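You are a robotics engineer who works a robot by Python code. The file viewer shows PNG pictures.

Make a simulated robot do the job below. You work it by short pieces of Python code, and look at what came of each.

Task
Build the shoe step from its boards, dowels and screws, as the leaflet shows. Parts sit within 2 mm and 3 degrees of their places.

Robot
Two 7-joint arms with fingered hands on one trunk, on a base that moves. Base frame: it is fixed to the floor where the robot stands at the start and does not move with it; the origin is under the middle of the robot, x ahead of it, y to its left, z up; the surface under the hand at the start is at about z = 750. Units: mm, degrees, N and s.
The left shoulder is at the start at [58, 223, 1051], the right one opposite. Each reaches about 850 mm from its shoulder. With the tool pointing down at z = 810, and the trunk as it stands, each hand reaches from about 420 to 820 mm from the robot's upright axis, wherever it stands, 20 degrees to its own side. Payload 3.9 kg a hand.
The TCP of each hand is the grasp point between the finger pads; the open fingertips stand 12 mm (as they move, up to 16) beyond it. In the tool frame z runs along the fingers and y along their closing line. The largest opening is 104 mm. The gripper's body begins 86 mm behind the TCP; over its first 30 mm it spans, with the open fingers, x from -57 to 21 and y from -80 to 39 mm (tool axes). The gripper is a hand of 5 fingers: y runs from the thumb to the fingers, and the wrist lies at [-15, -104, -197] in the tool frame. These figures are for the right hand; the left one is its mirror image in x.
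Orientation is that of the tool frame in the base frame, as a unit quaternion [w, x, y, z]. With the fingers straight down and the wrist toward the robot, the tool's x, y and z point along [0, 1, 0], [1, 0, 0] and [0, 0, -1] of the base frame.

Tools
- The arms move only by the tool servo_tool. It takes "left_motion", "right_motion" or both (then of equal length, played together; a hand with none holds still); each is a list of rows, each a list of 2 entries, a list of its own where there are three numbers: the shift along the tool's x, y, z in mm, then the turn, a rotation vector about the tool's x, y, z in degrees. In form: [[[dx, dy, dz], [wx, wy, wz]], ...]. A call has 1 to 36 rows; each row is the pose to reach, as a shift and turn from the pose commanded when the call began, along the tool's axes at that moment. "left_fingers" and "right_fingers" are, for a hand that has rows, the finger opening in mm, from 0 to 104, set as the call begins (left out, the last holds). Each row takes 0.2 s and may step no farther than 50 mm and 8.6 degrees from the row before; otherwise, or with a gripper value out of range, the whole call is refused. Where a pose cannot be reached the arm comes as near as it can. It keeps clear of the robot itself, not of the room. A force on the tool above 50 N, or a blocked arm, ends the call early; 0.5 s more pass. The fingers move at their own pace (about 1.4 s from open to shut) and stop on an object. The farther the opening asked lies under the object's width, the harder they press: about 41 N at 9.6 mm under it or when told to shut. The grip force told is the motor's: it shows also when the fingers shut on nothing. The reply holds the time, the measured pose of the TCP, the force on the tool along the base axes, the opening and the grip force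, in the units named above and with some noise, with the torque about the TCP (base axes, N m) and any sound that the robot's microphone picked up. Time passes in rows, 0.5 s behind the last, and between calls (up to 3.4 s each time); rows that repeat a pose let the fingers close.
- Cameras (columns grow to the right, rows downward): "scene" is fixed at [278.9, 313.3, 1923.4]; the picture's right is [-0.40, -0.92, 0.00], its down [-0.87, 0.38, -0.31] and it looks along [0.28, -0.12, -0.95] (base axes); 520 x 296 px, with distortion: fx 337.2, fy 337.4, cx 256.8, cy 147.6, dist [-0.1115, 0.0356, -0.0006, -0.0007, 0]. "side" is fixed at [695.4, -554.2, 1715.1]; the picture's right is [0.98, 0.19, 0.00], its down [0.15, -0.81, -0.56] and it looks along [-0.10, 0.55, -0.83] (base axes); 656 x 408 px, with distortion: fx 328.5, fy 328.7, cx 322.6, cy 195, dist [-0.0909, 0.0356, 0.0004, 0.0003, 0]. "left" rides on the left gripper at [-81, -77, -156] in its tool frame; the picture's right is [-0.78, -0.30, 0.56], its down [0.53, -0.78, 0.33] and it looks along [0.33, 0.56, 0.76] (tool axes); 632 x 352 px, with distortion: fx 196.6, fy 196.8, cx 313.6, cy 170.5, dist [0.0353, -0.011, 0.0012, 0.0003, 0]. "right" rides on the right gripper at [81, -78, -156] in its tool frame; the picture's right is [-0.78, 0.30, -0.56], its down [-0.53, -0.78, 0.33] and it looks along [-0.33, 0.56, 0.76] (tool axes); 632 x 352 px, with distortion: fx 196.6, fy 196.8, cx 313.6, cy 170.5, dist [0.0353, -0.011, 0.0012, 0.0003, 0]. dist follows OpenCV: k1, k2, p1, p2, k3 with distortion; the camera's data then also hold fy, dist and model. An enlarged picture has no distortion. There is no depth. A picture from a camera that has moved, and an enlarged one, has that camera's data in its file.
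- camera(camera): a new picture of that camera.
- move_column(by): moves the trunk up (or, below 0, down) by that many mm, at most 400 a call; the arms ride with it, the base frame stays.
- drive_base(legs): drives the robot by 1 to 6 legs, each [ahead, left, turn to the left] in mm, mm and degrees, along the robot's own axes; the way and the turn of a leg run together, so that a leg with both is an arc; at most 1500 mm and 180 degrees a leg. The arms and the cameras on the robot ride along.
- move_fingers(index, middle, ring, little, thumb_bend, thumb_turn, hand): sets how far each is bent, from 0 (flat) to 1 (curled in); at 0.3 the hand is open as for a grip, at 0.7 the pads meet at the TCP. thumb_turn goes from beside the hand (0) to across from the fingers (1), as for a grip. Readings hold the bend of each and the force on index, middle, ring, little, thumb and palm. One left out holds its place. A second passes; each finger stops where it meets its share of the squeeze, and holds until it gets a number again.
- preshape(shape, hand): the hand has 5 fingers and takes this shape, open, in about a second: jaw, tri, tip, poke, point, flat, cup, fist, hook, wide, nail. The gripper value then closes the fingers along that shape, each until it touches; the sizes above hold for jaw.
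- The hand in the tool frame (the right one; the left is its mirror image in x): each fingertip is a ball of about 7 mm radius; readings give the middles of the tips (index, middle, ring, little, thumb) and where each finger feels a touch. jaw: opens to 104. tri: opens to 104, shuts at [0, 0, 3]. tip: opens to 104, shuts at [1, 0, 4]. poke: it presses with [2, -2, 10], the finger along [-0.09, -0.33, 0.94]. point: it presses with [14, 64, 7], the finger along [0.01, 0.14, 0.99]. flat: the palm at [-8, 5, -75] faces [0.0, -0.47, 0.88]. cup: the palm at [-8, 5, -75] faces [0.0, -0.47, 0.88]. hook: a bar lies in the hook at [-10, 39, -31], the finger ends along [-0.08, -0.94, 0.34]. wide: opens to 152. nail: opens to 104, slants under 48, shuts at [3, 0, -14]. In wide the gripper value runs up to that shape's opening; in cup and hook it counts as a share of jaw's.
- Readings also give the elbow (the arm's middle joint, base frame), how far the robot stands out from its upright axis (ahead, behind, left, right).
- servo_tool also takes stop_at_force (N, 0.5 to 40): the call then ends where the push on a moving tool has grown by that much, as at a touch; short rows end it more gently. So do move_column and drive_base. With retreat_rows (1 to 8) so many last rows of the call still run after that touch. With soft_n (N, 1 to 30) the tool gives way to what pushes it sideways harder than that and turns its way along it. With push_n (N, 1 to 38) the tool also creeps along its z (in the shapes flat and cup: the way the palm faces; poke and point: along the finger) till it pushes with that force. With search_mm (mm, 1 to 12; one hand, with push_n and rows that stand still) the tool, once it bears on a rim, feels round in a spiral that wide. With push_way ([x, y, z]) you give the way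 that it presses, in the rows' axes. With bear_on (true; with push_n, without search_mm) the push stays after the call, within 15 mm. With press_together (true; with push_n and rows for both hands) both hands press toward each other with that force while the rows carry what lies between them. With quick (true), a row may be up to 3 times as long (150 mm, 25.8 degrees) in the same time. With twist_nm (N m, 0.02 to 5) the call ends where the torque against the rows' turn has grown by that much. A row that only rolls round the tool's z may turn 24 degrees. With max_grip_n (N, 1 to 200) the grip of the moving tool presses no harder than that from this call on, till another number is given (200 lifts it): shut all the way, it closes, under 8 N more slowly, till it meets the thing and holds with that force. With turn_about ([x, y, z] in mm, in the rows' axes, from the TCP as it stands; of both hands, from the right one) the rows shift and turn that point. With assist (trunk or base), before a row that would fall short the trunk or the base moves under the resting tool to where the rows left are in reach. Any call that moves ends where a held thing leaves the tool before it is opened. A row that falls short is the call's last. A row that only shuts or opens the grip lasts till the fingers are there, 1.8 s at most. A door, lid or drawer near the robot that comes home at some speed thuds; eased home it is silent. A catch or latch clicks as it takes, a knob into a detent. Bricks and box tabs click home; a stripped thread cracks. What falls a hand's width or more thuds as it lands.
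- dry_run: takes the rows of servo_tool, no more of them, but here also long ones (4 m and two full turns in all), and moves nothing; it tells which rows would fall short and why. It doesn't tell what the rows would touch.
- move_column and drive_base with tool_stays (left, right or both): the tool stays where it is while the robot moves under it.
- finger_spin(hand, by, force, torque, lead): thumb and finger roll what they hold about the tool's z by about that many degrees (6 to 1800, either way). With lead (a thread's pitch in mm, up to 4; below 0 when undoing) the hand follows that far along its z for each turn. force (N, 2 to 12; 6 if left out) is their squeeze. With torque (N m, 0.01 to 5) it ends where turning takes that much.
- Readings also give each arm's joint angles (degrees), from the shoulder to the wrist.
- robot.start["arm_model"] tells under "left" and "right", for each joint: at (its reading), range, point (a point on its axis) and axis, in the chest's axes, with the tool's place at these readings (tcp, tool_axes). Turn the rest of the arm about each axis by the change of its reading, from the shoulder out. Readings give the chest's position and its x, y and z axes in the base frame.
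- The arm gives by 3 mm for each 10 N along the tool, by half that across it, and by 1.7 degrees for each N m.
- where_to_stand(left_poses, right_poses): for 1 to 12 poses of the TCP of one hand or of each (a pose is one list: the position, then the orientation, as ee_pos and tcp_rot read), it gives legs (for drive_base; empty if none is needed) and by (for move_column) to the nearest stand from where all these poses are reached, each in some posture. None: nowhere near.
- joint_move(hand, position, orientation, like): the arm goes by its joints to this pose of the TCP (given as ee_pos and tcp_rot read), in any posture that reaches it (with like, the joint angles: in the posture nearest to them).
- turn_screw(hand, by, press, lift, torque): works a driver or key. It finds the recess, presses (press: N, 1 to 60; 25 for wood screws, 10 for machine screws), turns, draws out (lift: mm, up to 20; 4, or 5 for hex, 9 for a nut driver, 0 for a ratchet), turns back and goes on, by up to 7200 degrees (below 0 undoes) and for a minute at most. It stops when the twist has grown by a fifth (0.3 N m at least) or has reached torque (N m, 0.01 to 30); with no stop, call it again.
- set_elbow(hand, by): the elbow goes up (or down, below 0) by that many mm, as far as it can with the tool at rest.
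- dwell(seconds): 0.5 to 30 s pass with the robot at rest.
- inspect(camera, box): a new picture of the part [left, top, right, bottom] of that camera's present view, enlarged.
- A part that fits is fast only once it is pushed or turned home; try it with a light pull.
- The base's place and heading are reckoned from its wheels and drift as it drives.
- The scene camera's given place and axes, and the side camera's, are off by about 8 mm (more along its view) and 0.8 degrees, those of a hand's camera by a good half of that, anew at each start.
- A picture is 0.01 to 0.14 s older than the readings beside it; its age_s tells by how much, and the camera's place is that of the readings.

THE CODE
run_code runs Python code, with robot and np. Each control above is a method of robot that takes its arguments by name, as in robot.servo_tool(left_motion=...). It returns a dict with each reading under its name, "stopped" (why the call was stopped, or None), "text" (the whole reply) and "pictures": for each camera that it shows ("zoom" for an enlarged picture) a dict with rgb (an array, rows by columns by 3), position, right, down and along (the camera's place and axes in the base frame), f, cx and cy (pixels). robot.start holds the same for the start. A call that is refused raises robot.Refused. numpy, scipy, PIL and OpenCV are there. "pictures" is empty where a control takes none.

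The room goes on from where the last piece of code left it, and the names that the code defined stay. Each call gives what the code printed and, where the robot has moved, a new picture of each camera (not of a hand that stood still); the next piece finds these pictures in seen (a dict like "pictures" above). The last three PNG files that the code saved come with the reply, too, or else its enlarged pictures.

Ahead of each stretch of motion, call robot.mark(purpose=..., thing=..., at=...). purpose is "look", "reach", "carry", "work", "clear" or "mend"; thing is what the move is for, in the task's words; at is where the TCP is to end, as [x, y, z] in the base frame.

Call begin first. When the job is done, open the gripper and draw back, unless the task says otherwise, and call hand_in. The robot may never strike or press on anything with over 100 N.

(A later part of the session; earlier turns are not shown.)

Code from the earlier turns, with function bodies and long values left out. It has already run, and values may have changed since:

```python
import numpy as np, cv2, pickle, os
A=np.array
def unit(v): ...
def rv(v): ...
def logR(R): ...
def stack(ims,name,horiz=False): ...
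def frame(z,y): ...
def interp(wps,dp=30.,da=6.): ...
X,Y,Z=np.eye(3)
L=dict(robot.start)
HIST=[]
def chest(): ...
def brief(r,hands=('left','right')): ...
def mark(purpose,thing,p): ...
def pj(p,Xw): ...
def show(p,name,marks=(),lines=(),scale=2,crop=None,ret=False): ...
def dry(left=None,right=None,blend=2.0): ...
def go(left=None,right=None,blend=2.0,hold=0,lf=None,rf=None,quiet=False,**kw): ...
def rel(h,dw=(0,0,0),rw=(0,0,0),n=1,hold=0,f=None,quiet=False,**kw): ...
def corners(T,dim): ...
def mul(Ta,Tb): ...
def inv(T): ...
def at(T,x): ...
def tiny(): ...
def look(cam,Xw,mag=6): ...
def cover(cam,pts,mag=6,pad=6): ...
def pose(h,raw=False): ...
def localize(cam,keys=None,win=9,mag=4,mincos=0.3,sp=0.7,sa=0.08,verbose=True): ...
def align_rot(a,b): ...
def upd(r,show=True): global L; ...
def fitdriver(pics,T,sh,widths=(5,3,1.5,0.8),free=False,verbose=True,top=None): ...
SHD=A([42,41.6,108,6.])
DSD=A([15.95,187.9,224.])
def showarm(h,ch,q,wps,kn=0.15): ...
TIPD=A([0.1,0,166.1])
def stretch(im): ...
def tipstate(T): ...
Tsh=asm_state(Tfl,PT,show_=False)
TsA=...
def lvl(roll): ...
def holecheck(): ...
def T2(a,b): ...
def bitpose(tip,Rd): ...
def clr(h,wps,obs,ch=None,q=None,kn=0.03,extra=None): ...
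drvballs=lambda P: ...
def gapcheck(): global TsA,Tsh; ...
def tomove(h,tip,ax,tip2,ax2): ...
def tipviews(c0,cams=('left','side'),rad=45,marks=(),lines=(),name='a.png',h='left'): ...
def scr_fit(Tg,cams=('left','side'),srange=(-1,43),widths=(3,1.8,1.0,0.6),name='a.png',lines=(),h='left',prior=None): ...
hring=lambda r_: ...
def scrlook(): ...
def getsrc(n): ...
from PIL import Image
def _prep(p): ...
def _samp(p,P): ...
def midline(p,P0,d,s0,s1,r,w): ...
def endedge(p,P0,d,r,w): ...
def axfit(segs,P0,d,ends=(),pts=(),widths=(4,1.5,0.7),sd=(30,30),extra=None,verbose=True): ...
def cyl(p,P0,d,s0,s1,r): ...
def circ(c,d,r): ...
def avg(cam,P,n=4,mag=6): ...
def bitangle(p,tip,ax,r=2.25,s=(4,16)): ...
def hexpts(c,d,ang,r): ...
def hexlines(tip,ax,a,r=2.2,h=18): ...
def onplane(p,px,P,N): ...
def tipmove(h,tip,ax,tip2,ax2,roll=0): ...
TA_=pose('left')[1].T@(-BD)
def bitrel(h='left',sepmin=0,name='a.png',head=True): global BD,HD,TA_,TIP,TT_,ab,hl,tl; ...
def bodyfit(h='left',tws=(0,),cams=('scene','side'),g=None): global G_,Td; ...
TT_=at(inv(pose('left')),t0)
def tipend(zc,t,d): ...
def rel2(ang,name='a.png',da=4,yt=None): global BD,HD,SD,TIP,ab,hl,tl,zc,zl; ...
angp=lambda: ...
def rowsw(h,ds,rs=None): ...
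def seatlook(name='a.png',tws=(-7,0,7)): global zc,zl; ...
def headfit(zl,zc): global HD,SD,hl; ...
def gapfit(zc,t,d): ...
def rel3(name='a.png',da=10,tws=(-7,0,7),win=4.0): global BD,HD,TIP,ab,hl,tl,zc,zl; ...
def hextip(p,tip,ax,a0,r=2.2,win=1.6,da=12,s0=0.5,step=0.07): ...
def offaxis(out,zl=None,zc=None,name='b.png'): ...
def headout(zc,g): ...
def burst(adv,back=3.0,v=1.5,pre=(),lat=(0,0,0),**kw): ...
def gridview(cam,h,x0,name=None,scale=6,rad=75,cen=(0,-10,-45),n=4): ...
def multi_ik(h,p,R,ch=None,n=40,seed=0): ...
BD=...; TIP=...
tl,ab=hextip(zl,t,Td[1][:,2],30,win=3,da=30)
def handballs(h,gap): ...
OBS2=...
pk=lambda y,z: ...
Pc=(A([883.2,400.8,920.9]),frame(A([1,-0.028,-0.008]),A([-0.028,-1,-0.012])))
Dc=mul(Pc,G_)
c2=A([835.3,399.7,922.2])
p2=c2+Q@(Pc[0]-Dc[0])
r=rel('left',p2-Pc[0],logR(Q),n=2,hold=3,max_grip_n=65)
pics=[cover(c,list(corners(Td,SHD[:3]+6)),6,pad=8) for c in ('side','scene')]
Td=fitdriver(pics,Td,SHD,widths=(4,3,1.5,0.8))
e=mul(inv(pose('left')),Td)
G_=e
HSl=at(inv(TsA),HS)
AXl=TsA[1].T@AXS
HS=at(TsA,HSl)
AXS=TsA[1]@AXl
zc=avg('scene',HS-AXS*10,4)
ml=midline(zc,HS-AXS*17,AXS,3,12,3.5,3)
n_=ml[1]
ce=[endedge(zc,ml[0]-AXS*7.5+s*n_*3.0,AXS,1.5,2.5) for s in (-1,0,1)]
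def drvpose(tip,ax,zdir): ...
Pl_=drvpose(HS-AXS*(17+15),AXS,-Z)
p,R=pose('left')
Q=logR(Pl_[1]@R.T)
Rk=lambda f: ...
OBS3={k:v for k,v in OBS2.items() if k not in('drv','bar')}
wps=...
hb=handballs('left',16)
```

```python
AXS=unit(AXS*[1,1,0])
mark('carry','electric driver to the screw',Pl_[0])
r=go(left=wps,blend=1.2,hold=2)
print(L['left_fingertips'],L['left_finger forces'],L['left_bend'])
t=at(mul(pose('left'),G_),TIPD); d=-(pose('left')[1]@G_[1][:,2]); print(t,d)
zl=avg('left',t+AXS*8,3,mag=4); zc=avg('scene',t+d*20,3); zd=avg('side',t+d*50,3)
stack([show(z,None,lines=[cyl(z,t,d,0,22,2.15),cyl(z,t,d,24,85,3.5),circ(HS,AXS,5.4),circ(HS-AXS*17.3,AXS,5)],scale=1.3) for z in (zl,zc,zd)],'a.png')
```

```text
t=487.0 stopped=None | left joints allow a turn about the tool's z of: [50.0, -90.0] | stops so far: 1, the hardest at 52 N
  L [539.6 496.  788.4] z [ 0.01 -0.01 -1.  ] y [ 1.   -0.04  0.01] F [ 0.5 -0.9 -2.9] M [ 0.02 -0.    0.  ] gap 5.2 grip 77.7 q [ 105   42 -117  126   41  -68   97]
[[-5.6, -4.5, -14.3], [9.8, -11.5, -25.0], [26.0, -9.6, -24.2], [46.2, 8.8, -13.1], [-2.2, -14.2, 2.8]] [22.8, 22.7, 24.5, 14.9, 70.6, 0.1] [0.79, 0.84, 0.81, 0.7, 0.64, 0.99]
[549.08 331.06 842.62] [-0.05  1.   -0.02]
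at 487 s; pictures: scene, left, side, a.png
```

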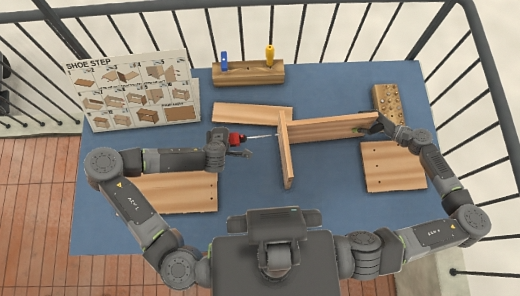

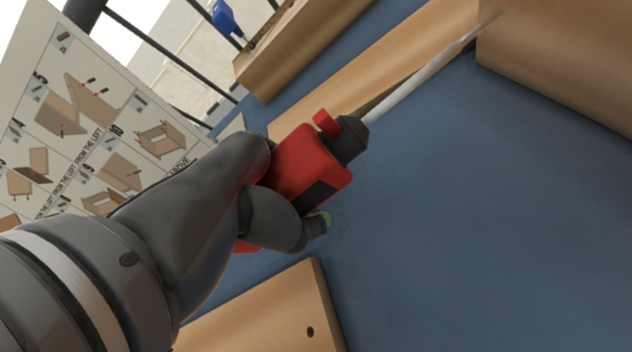

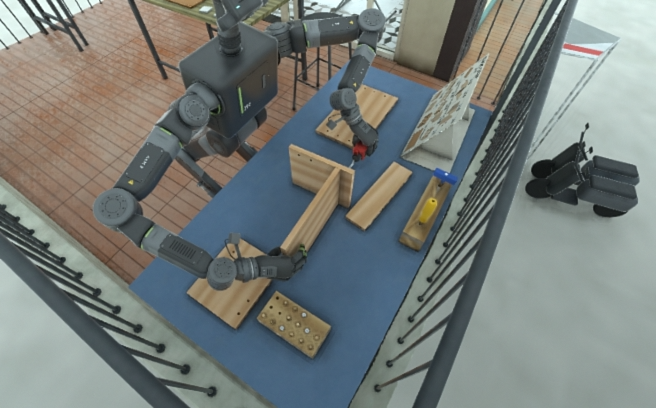

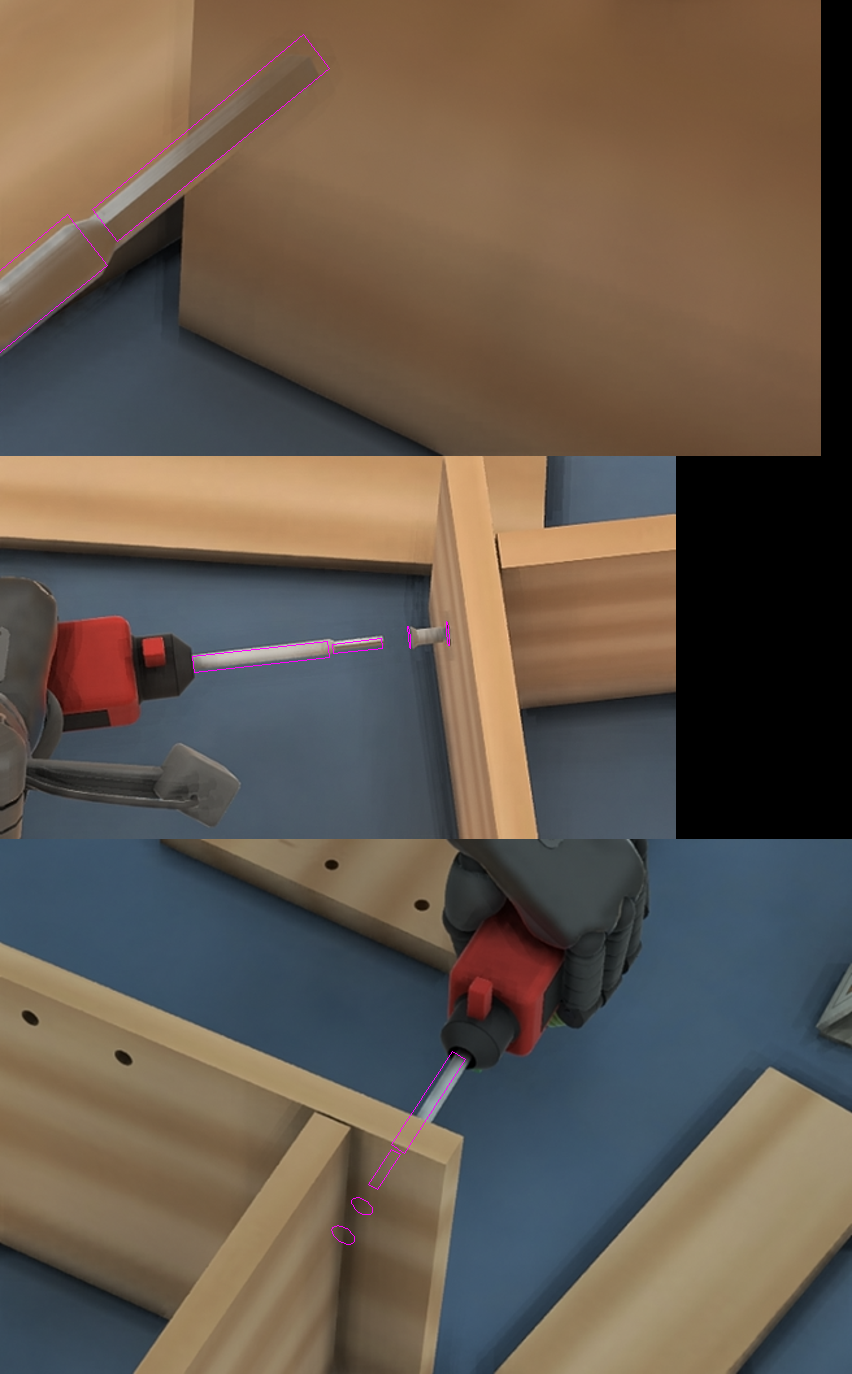

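```python
def bitfit(ang=None,da=30,side=True):
    global TIP,BD,zl,zc,zd,tl,ab,TT_,TA_
    P=pose('left'); t=at(P,TT_); d=-P[1]@TA_
    zl=avg('left',t+d*10,3,mag=5); zl2=avg('left',t+d*50,2,mag=3); zc=avg('scene',t+d*25,4); zd=avg('side',t+d*70,3)
    segs=[(zc,3,10,2.2),(zc,10,18,2.2),(zc,28,45,3.5),(zc,45,62,3.5),(zc,62,80,3.5),(zl2,30,50,3.45),(zl2,55,78,3.45),(zl,9,19,2.1)]+([(zd,64,78,3.5)] if side else [])
    TIP,BD=axfit(segs,t,d,widths=(2.5,1.0,0.6),sd=(1.5,1.0)); TIP,g=tipend(zc,TIP,BD)
    tl,ab=hextip(zl,TIP,-BD,30 if ang is None else ang,win=1.5,da=da); print('  tip',TIP.round(2),'left',tl.round(2),'angle',ab)
TT_=at(G_,TIPD); TA_=G_[1][:,2]; bitfit()
print(localize('left',keys=['T4','T5','T6','K','RH'],mincos=0.1,sp=1.0))
stack([stretch(show(zl,None,scale=1.2)),show(zl,None,lines=hexlines(tl,-BD,ab),scale=1.2)],'a.png',True)
```

```text
axis [552.18 331.28 837.99] [-0.08  1.    0.02] res [ 0.02 -0.01  0.12  0.18  0.31 -0.13 -0.26 -0.03 -0.23] r [2.05 2.   3.35 3.35 3.25 3.4  3.4  2.3  3.5 ]
  tip [552.29 329.78 837.96] left [551.97 329.76 838.19] angle 50.0
  loc left ['T4'] dv [ 0.06 -0.79  0.62  0.02  0.   -0.  ] rms 0.00 max 0.01
[ 0.06 -0.79  0.62  0.02  0.   -0.  ]
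at 487 s; pictures: a.png
```

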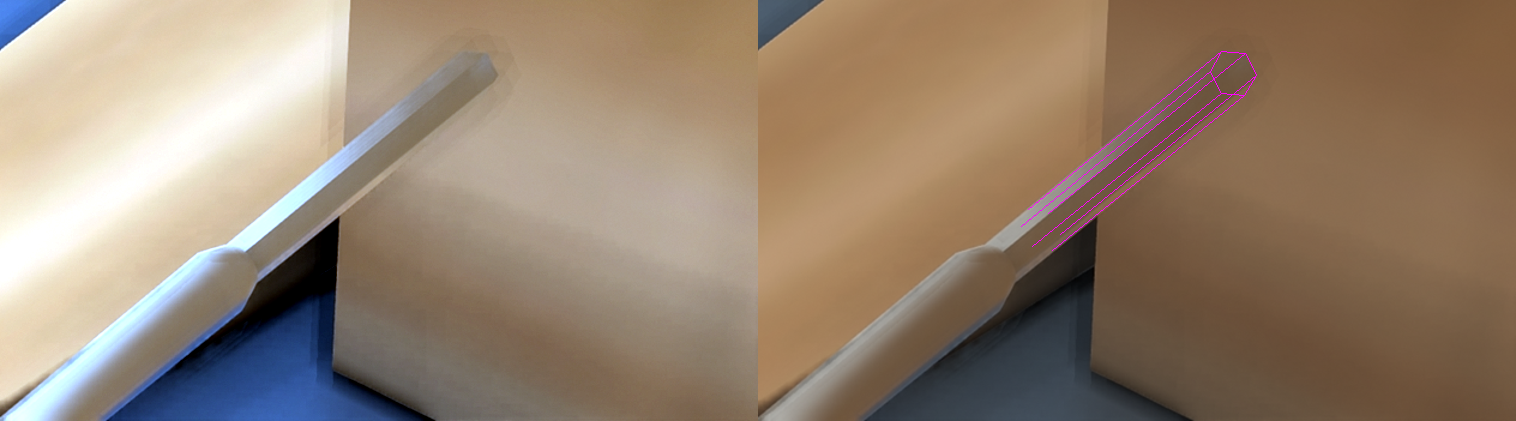

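```python
t0=A([551.1,329.8,840.6]); ax0=unit(A([0.068,-1,0.0])); HDs=HS-AXS*17.3
P=pose('left'); TT_=at(inv(P),t0); TA_=P[1].T@ax0
P1=tipmove('left',t0,ax0,HDs-AXS*2.5,AXS,0)
mark('reach','screw head with the driver bit',P1[0])
r=go(left=[(P1[0],P1[1],4,2)],blend=1.0,hold=2)
def close2(name='a.png',sc=4):
    global zl,zc,t
    t=at(pose('left'),TT_); zl=avg('left',t,4); zc=avg('scene',t,4); c=pj(zl,t); im=Image.fromarray(zl['rgb']); x0=int(c[0]-75); y0=max(0,int(c[1]-60))
    im=im.crop((x0,y0,x0+150,y0+130)).resize((150*sc,130*sc),Image.BICUBIC); print('crop',x0,y0,'predicted tip',((c-[x0,y0])*sc).round())
    stack([im,stretch(im),show(zc,None,crop=(t,30),scale=9)],name,True); return x0,y0
xy0=close2()
```

```text
t=488.3 stopped=None | left joints allow a turn about the tool's z of: [50.0, -100.0] | stops so far: 1, the hardest at 52 N
  L [542.1 486.7 792.1] z [ 0.01 -0.   -1.  ] y [ 1.   -0.05  0.01] F [-0.4 -0.1 -3.4] M [ 0.04 -0.01  0.  ] gap 5.2 grip 77.7 q [ 106   41 -116  125   42  -68   97]
crop 237 0 predicted tip [303. 223.]
at 488 s; pictures: scene, left, side, a.png
```

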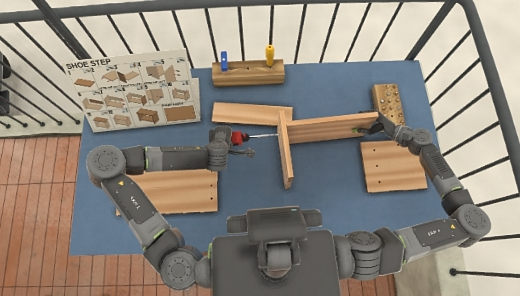

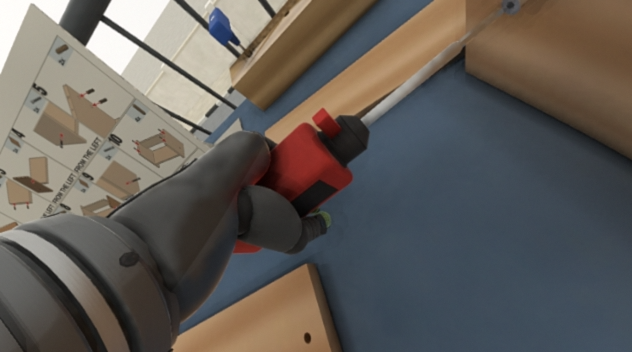

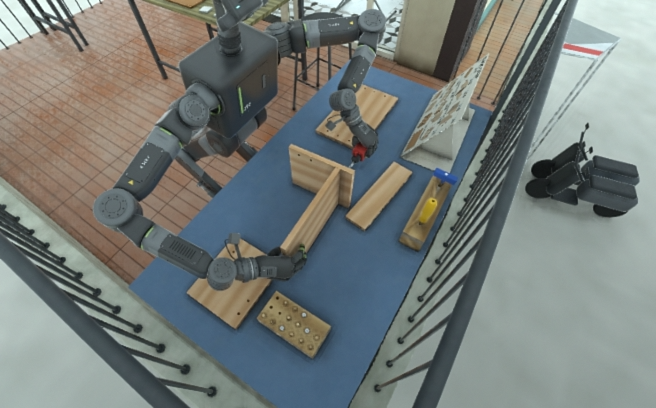

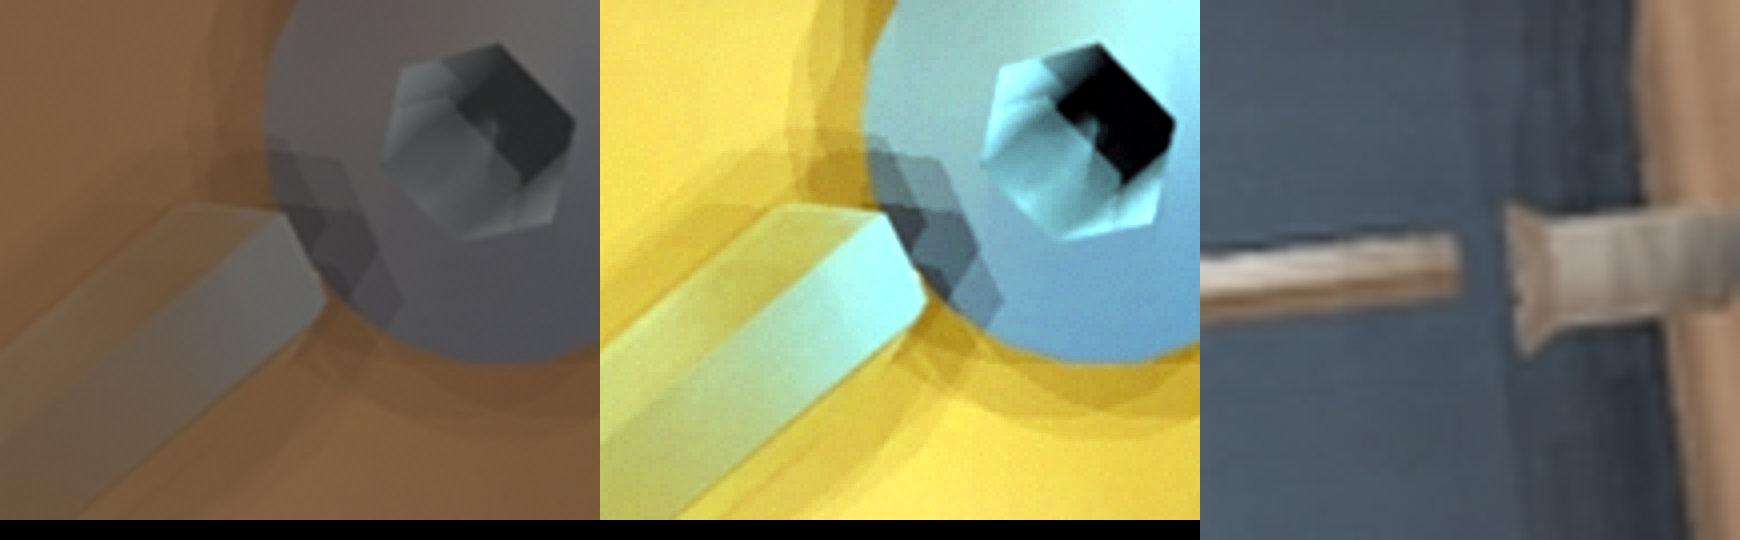

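```python
def hexfrom(z,px,P,ax):
    pts=A([onplane(z,q,P,ax) for q in px]); U=unit(X-ax*ax[0]); V=np.cross(ax,U); uv=np.stack([(pts-P)@U,(pts-P)@V],1); best=None
    for sg in (1,-1):
        k=np.exp(1j*sg*np.radians(60)*np.arange(len(px))); M_=np.stack([np.ones(len(px)),k],1); so,res,_,_=np.linalg.lstsq(M_,uv[:,0]+1j*uv[:,1],rcond=None)
        if best is None or res[0]<best[0]: best=(res[0],so)
    c,w=best[1]; print('   r %.2f angle %.1f res %.2f'%(abs(w),np.degrees(np.angle(w))%60,np.sqrt(best[0]/len(px)))); return P+c.real*U+c.imag*V,np.degrees(np.angle(w))%60
cp=lambda pts,sc=4:[(A(q)+0.5)/sc-0.5+A(xy0) for q in pts]
Tt,gap,lo=gapfit(zc,HDs-AXS*3.4,-AXS); print('gap',gap,(HS-Tt)@AXS)
hc,ha=hexfrom(zl,cp([(499,43),(576,122),(553,223),(465,241),(381,163),(402,68)]),HDs,AXS)
bc,ba=hexfrom(zl,cp([(183,204),(283,212),(326,297)]),HDs-AXS*gap,AXS)
e=hc-bc; print(hc.round(2),bc.round(2),(e-AXS*(e@AXS)).round(2))
t2,a2=hextip(zl,bc,AXS,ba,win=0.6,da=8,step=0.04); print(t2.round(2),a2,(hc-t2-AXS*gap).round(2))
ml=midline(zc,HDs,AXS,3,12,3.5,1.5); mb=midline(zc,Tt,-AXS,3,14,2.25,1.8); print('scene across',((ml[0]-mb[0])@ml[1]).round(2),'left',((hc-t2)@ml[1]).round(2),ml[1])
```

```text
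gap 3.2499999999999885 20.0
   r 2.23 angle 32.2 res 0.12
   r 2.18 angle 49.2 res 0.08
[548.73 318.53 844.55] [550.5  321.88 843.54] [-1.94 -0.1   1.01]
[550.5  321.88 843.59] 53.24704606604323 [-1.94 -0.1   0.95]
scene across -1.2 left -1.5 [0.94 0.05 0.34]
at 488 s; pictures: none, as the robot has not moved
```

```python
P=pose('left'); TT_=at(inv(P),t2); P1=tipmove('left',t2,AXS,t2+A([-1.85,-0.1,0.85])+AXS*2.2,AXS,-19); print(P1[0].round(1)); 
r=go(left=[(P1[0],P1[1],6,5)],blend=1.0,hold=2)
xy0=close2()
```

```text
[523.6 483.6 795.8]
t=489.8 stopped=None | left joints allow a turn about the tool's z of: [210.0, -140.0] | stops so far: 1, the hardest at 52 N
  L [524.4 483.9 794.9] z [-0.32 -0.02 -0.95] y [ 0.95 -0.06 -0.32] F [-0.8  0.  -3. ] M [0.06 0.06 0.05] gap 5.2 grip 75.6 q [ 110   39 -114  116   72  -64   80]
crop 238 11 predicted tip [300. 243.]
at 490 s; pictures: scene, left, side, a.png
```

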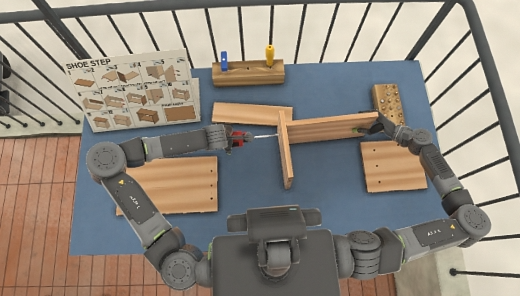

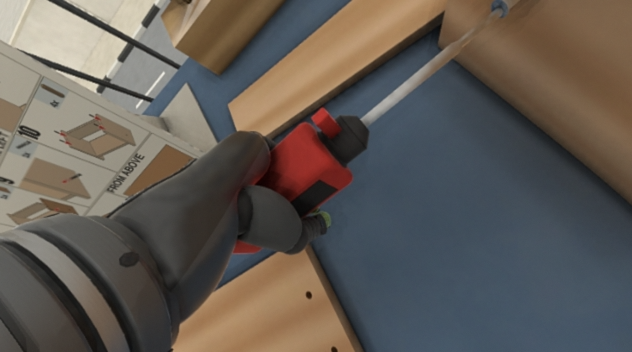

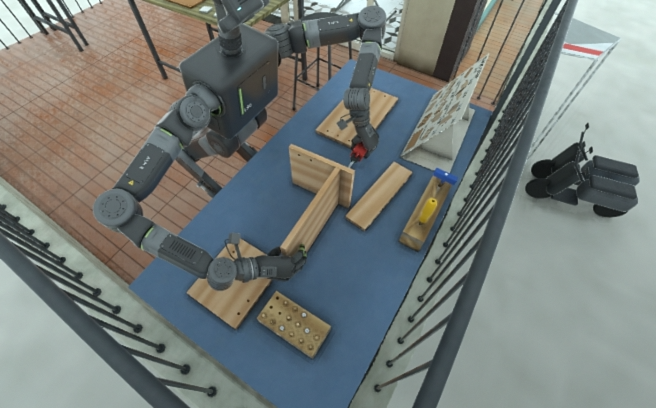

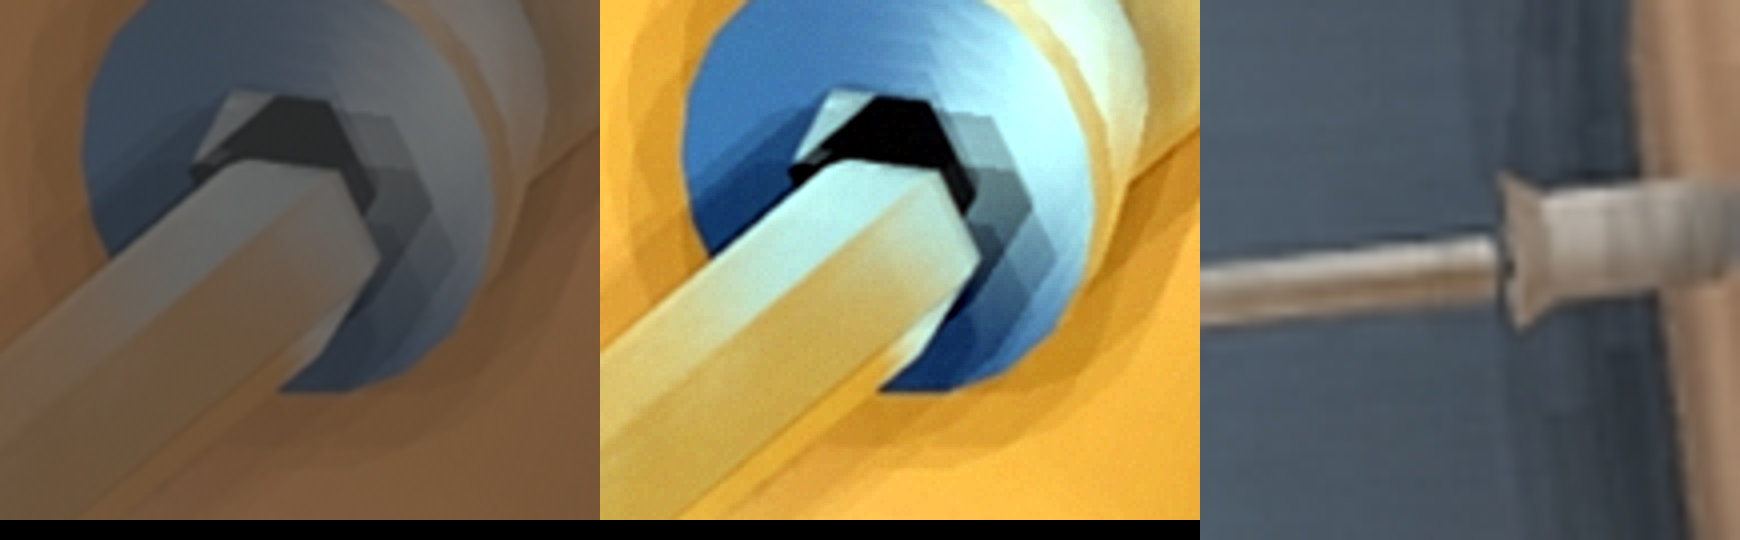

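```python
gap=0.7
hc,ha=hexfrom(zl,cp([(189,170),(232,89),(330,100),(376,196)]),HDs,AXS)
bc,ba=hexfrom(zl,cp([(238,159),(336,169),(380,258)]),HDs-AXS*gap,AXS)
e=hc-bc; lat=e-AXS*(e@AXS); print(lat.round(2))
for g_ in (0.5,0.9):
    e=hc-onplane(zl,pj(zl,bc),HDs-AXS*g_,AXS); print(g_,(e-AXS*(e@AXS)).round(2))
ml=midline(zc,HDs,AXS,3,12,3.5,1.5); mb=midline(zc,HDs-AXS*gap-lat,-AXS,3,14,2.25,1.8); print('scene across',((ml[0]-mb[0])@ml[1]).round(2),'left',(lat@ml[1]).round(2))
p,R=pose('left'); rows=[lat*0.6,lat,lat,lat+AXS*0.4]+[lat+AXS*s for s in np.arange(1.0,7.1,0.6)]
mark('work','screw: set the bit into its socket',p+AXS*4)
r=upd(robot.servo_tool(left_motion=rowsw('left',rows),stop_at_force=3.5),False); brief(r,['left'])
print('moved',(pose('left')[0]-p).round(2)); xy0=close2()
```

```text
r 2.25 angle 33.6 res 0.04
   r 2.22 angle 32.1 res 0.04
[1.19 0.06 0.3 ]
0.5 [1.09 0.06 0.57]
0.9 [1.29 0.07 0.03]
scene across 0.96 left 1.22
t=493.0 stopped=stopped in row 13 (left hand): the force on the tool changed by as much as was asked; the commanded pose now lies on the row's line, as far along as the tool got | left joints allow a turn about the tool's z of: [210.0, -140.0] | stops so far: 1, the hardest at 52 N | stopped in row 13 (left hand): the force on the tool changed by as much as was asked; the commanded pose now lies on the row's line, as far along as the tool got
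  L [526.4 479.7 796.3] z [-0.32 -0.02 -0.95] y [ 0.95 -0.06 -0.32] F [-0.7 -0.7 -3.2] M [ 0.01  0.08 -0.08] gap 5.2 grip 76.9 q [ 110   38 -114  116   72  -64   80]
moved [ 1.95 -4.18  1.36]
crop 238 11 predicted tip [300. 243.]
at 493 s; pictures: scene, left, side, a.png
```

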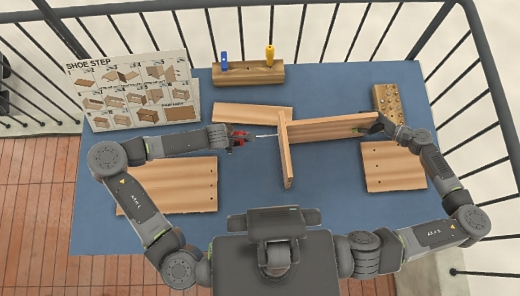

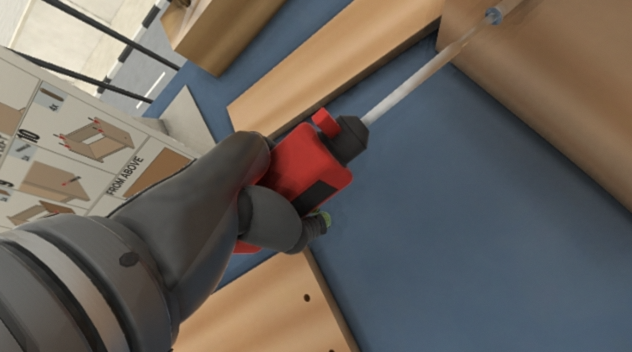

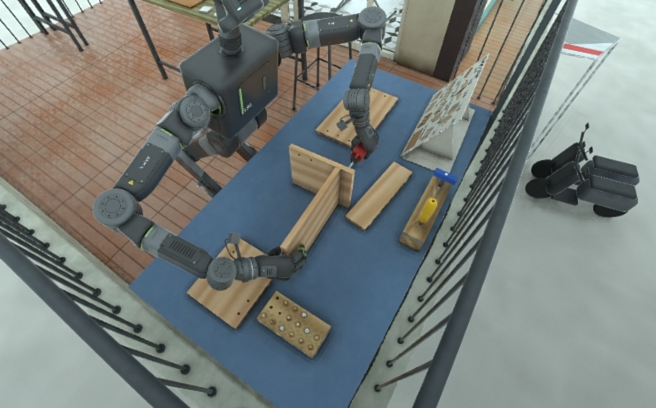

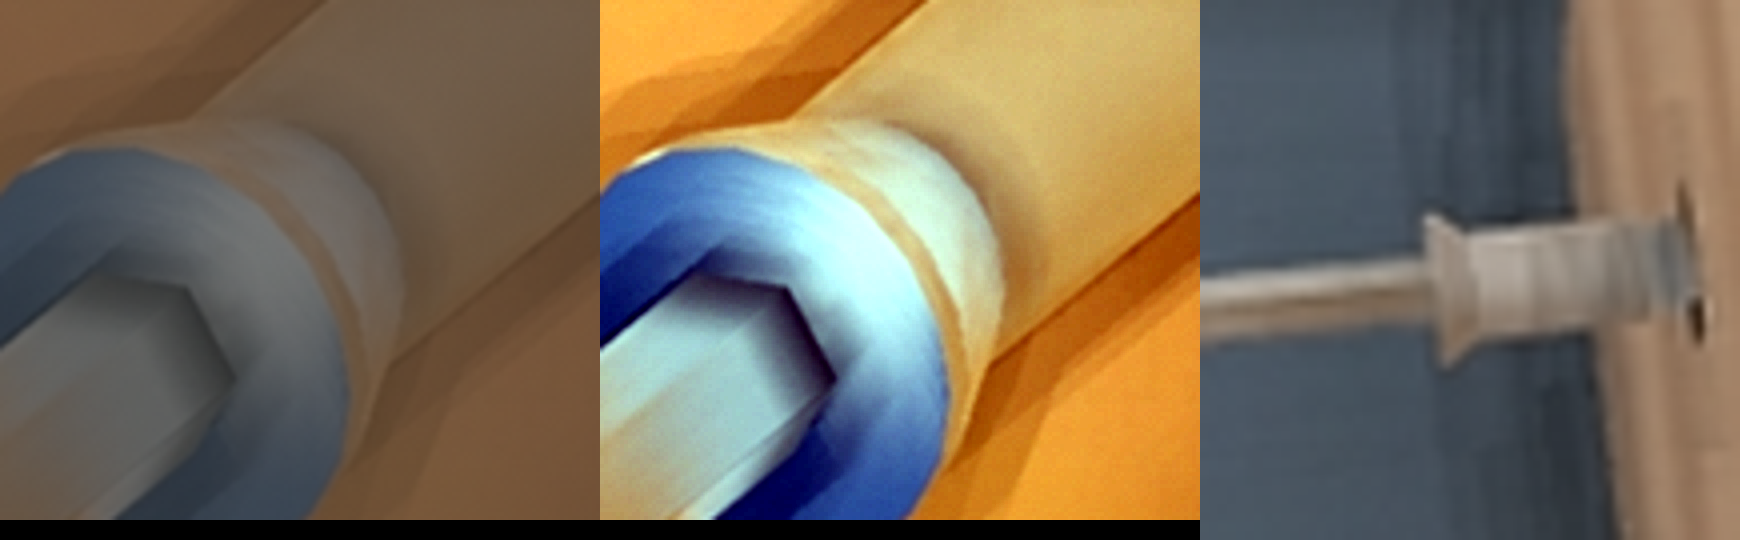

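```python
mark('work','screw through the left side into the shelf',pose('left')[0]+AXS*24)
def scrview(name='a.png'):
    global zc
    t=at(pose('left'),TT_); zc=avg('scene',t,4); zl=look('left',t,3); zd=look('side',at(Tsh,[152,-60,0]),6)
    stack([show(zc,None,crop=(t+AXS*8,66),scale=5),Image.fromarray(zl['rgb']),Image.fromarray(zd['rgb'])],name,True)
r=burst(19,back=3,v=1.3); scrview()
```

```text
t=497.1 stopped=None | left joints allow a turn about the tool's z of: [210.0, -140.0] | stops so far: 1, the hardest at 52 N
  L [524.7 465.  795.9] z [-0.34 -0.04 -0.94] y [ 0.94 -0.05 -0.34] F [ 0.   7.3 -2. ] M [-0.53  0.88  0.24] gap 5.3 grip 80.8 q [ 109   36 -113  114   74  -65   80]
  R [567.3  34.7 851.9] z [-0.02  0.86 -0.51] y [0.98 0.1  0.14] F [ 1.4 -9.2 -3.7] M [-0.02  0.02  0.  ] gap 7.1 grip 40.8 q [ 45  82 -56  92 165 -40 -33]
moved 14.56 twist 0.90 [[-5.6, -4.5, -14.3], [10.1, -13.1, -24.4], [25.1, -10.0, -23.6], [46.1, 7.2, -13.3], [-1.8, -14.0, 1.6]] [26.1, 25.5, 25.0, 14.4, 70.6, 0.0]
at 498 s; pictures: scene, right, left, side, a.png
```

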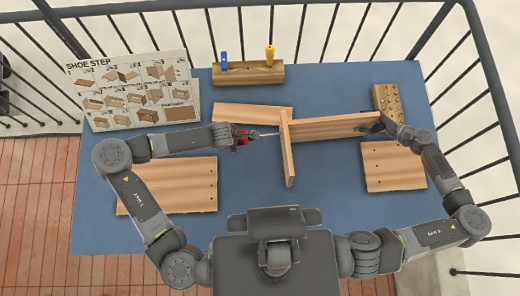

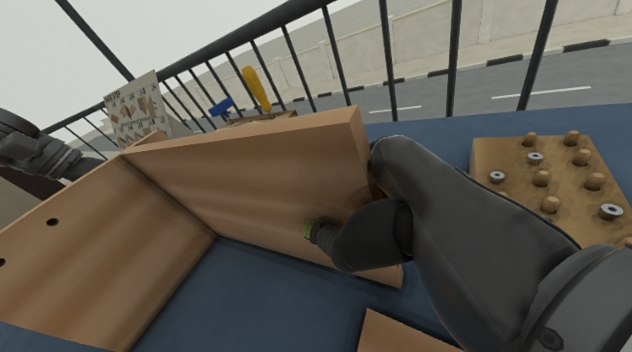

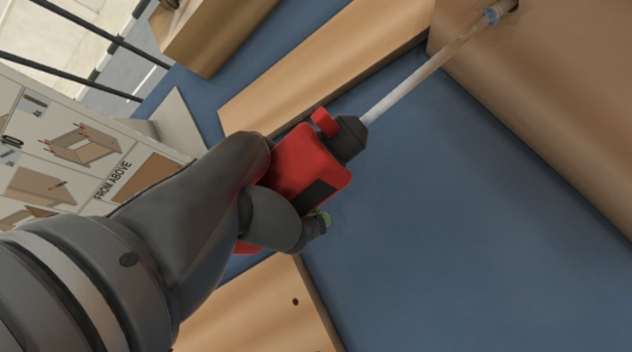

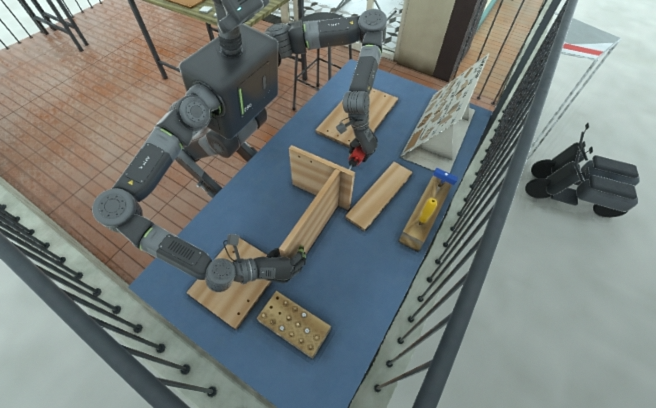

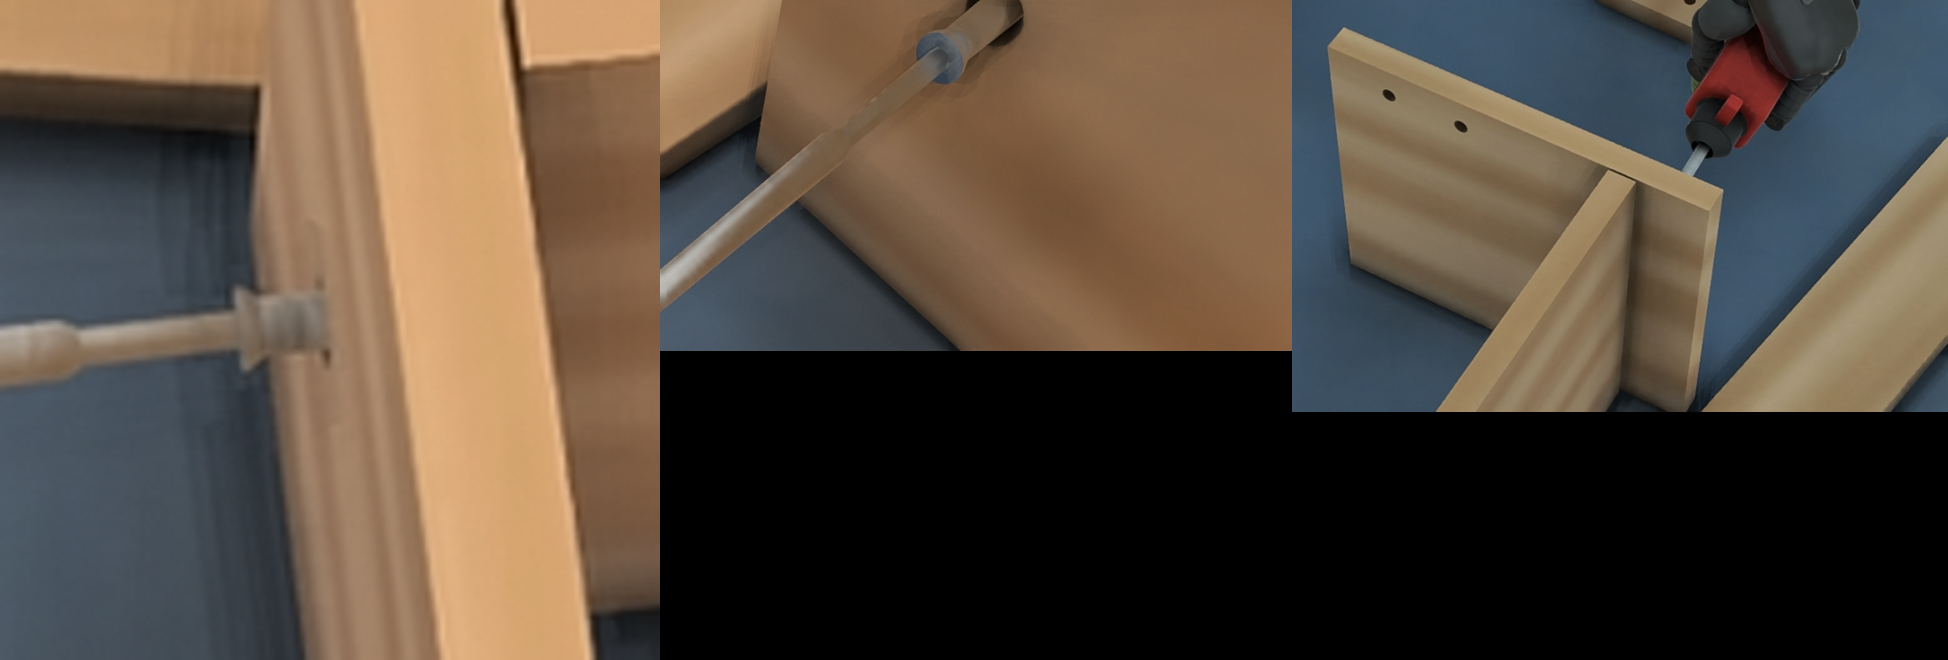

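```python
r=burst(12,back=3,v=1.2); scrview()
```

```text
t=501.7 stopped=None | left joints allow a turn about the tool's z of: [210.0, -140.0] | stops so far: 1, the hardest at 52 N
  L [526.5 458.5 794.4] z [-0.33 -0.04 -0.94] y [ 0.94 -0.05 -0.33] F [-1.2 15.4 -2.2] M [-0.9   0.33  0.16] gap 5.5 grip 86.6 q [ 108   36 -112  114   73  -65   81]
  R [568.9  31.9 851.4] z [-0.02  0.86 -0.51] y [0.98 0.1  0.14] F [  1.2 -14.8  -5.2] M [-0.05 -0.07  0.02] gap 6.8 grip 40.6 q [ 45  82 -56  92 165 -40 -33]
moved 6.65 twist 0.38 [[-5.6, -4.5, -14.3], [9.9, -13.6, -25.7], [24.5, -9.7, -25.1], [44.1, 5.3, -15.5], [-1.2, -14.5, 1.7]] [27.1, 23.9, 22.2, 22.1, 77.0, 0.2]
at 502 s; pictures: scene, right, left, side, a.png
```

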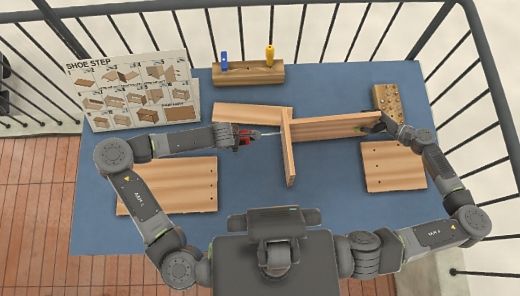

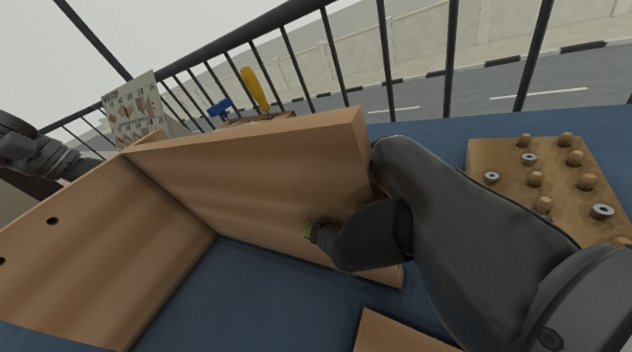

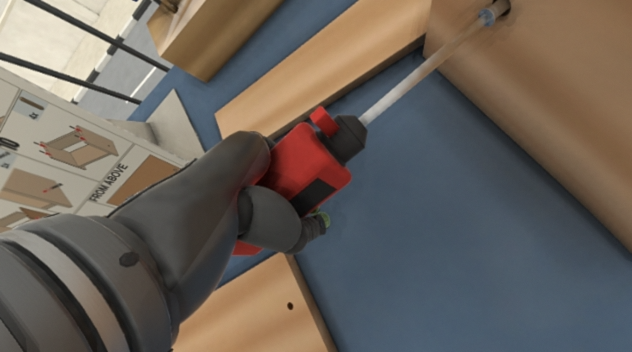

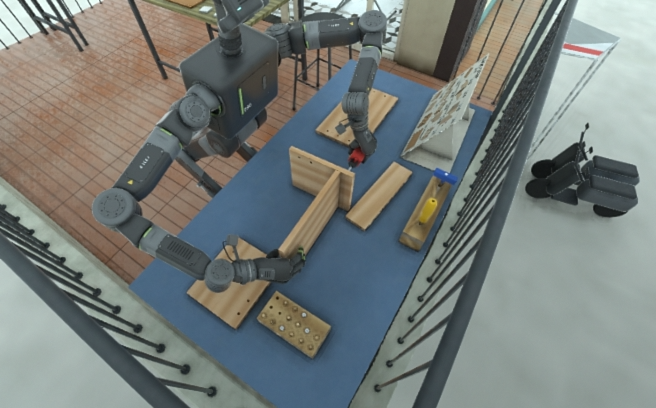

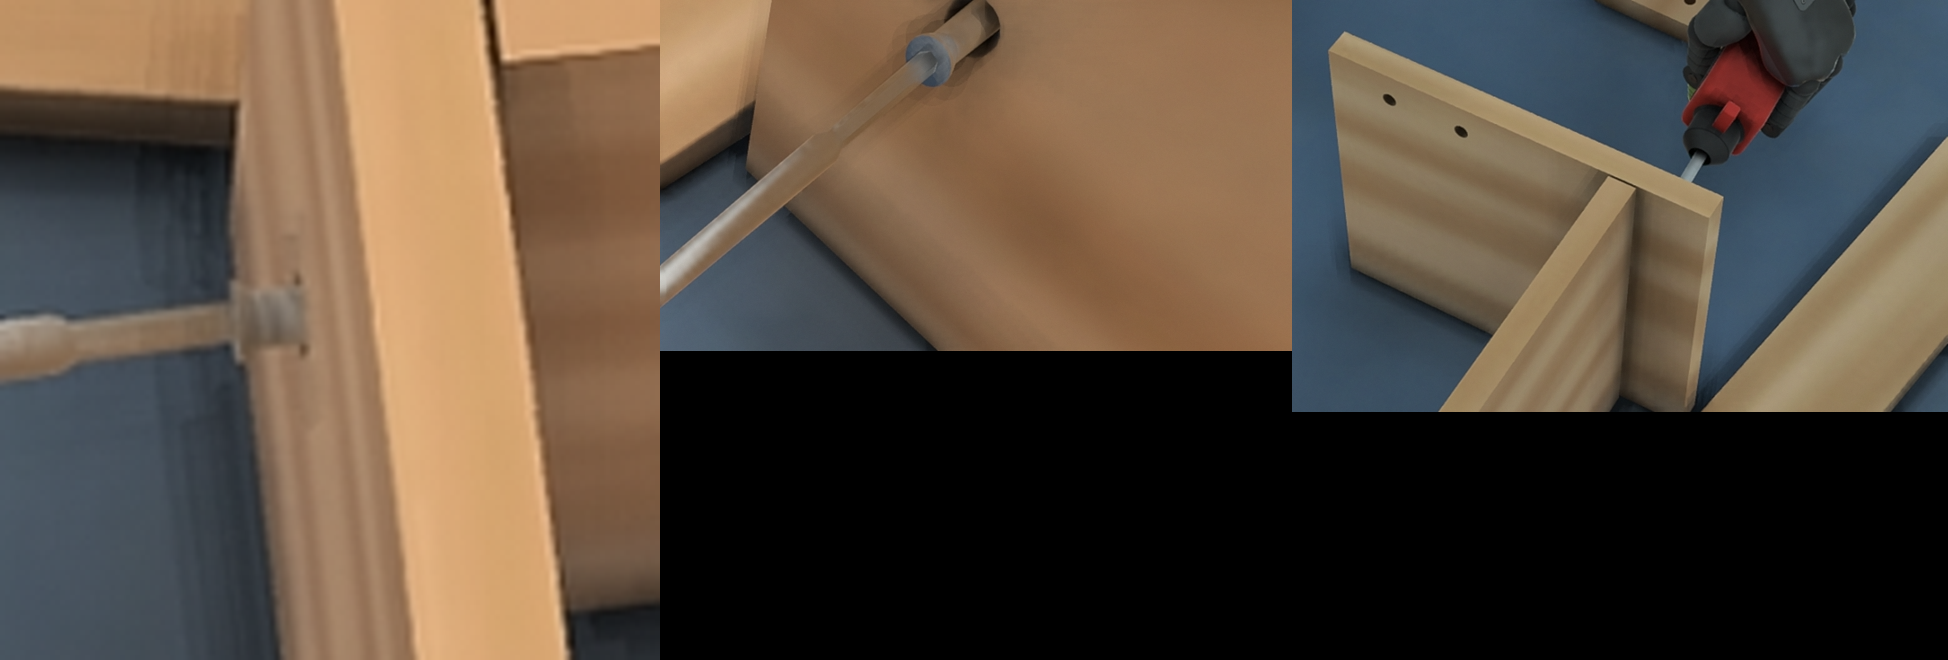

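```python
print(HIST[-1]['text'])
t=at(pose('left'),TT_); zl=avg('left',t-AXS*2,4); c=pj(zl,t-AXS*2); im=Image.fromarray(zl['rgb']); x0=int(c[0]-90); y0=max(0,int(c[1]-90))
im=im.crop((x0,y0,x0+200,y0+180)).resize((800,720),Image.BICUBIC); stack([im,stretch(im)],'a.png',True); print(x0,y0,((pj(zl,t)-[x0,y0])*4).round())
```

```text
time_s: 501.7
left_ee_pos: [658.1, 238.2, 795.5]
left_tcp_rot: [-0.122, 0.826, 0.538, -0.115]
left_wrist_force: [4.5, 14.8, -2.2]
left_mean force: [4.23, 14.82, -2.31]
left_moment: [-0.72, 0.64, 0.16]
left_finger_gap: 5.5
left_grasp_force: 86.6
left_shape: fingers
left_bend: [0.79, 0.84, 0.82, 0.72, 0.64, 0.99]
left_finger forces: [27.1, 23.9, 22.2, 22.1, 77.0, 0.2]
left_fingertips: [[-5.6, -4.5, -14.3], [9.9, -13.6, -25.7], [24.5, -9.7, -25.1], [44.1, 5.3, -15.5], [-1.2, -14.5, 1.7]]
left_touch: [[-9.3, 19.7, -30.9], [10.4, 16.6, -30.7], [27.2, 13.7, -30.8], [49.0, 15.1, -33.9], [-7.7, -19.4, -68.7]]
left_joint angles: [108.0, 35.6, -112.2, 113.8, 72.7, -64.6, 81.4]
left_elbow: [655.4, 564.3, 1108.4]
right_ee_pos: [539.5, -177.8, 852.7]
right_tcp_rot: [-0.249, 0.671, 0.553, 0.427]
right_wrist_force: [-4.3, -14.2, -5.2]
right_mean force: [-3.93, -14.92, -3.88]
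right_moment: [-0.07, -0.05, 0.02]
right_finger_gap: 6.8
right_grasp_force: 40.6
right_shape: jaw
right_bend: [0.67, 0.69, 0.7, 0.7, 0.64, 1.0]
right_finger forces: [23.6, 12.4, 6.4, 0.0, 41.5, 0.0]
right_fingertips: [[7.1, 10.5, 3.0], [-10.8, 9.6, 3.3], [-27.2, 7.4, -0.4], [-42.8, 8.3, -12.0], [-0.1, -14.2, 2.0]]
right_touch: [[7.2, 7.5, 3.2], [-10.2, 5.1, 3.5], [-27.0, 3.9, 0.0], -, [0.1, -9.5, 2.0]]
right_joint angles: [45.1, 81.8, -56.0, 91.5, 164.7, -40.5, -32.8]
right_elbow: [106.1, -233.4, 1027.2]
left joints allow a turn about the tool's z of: [210.0, -140.0]
trunk travel left (down, up): [-191.0, 200.0]
robot x, y, heading: [209.8, 307.8, -20.8]
stands out: [536.0, 418.0, 470.0, 603.0]
chest position: [220.0, 303.0, 1074.8]
chest axes: [[0.9248, -0.3522, -0.1439], [0.356, 0.9345, 0.0008], [0.1342, -0.052, 0.9896]]
stops so far: 1, the hardest at 52 N
223 0 [454. 284.]
at 502 s; pictures: a.png
```

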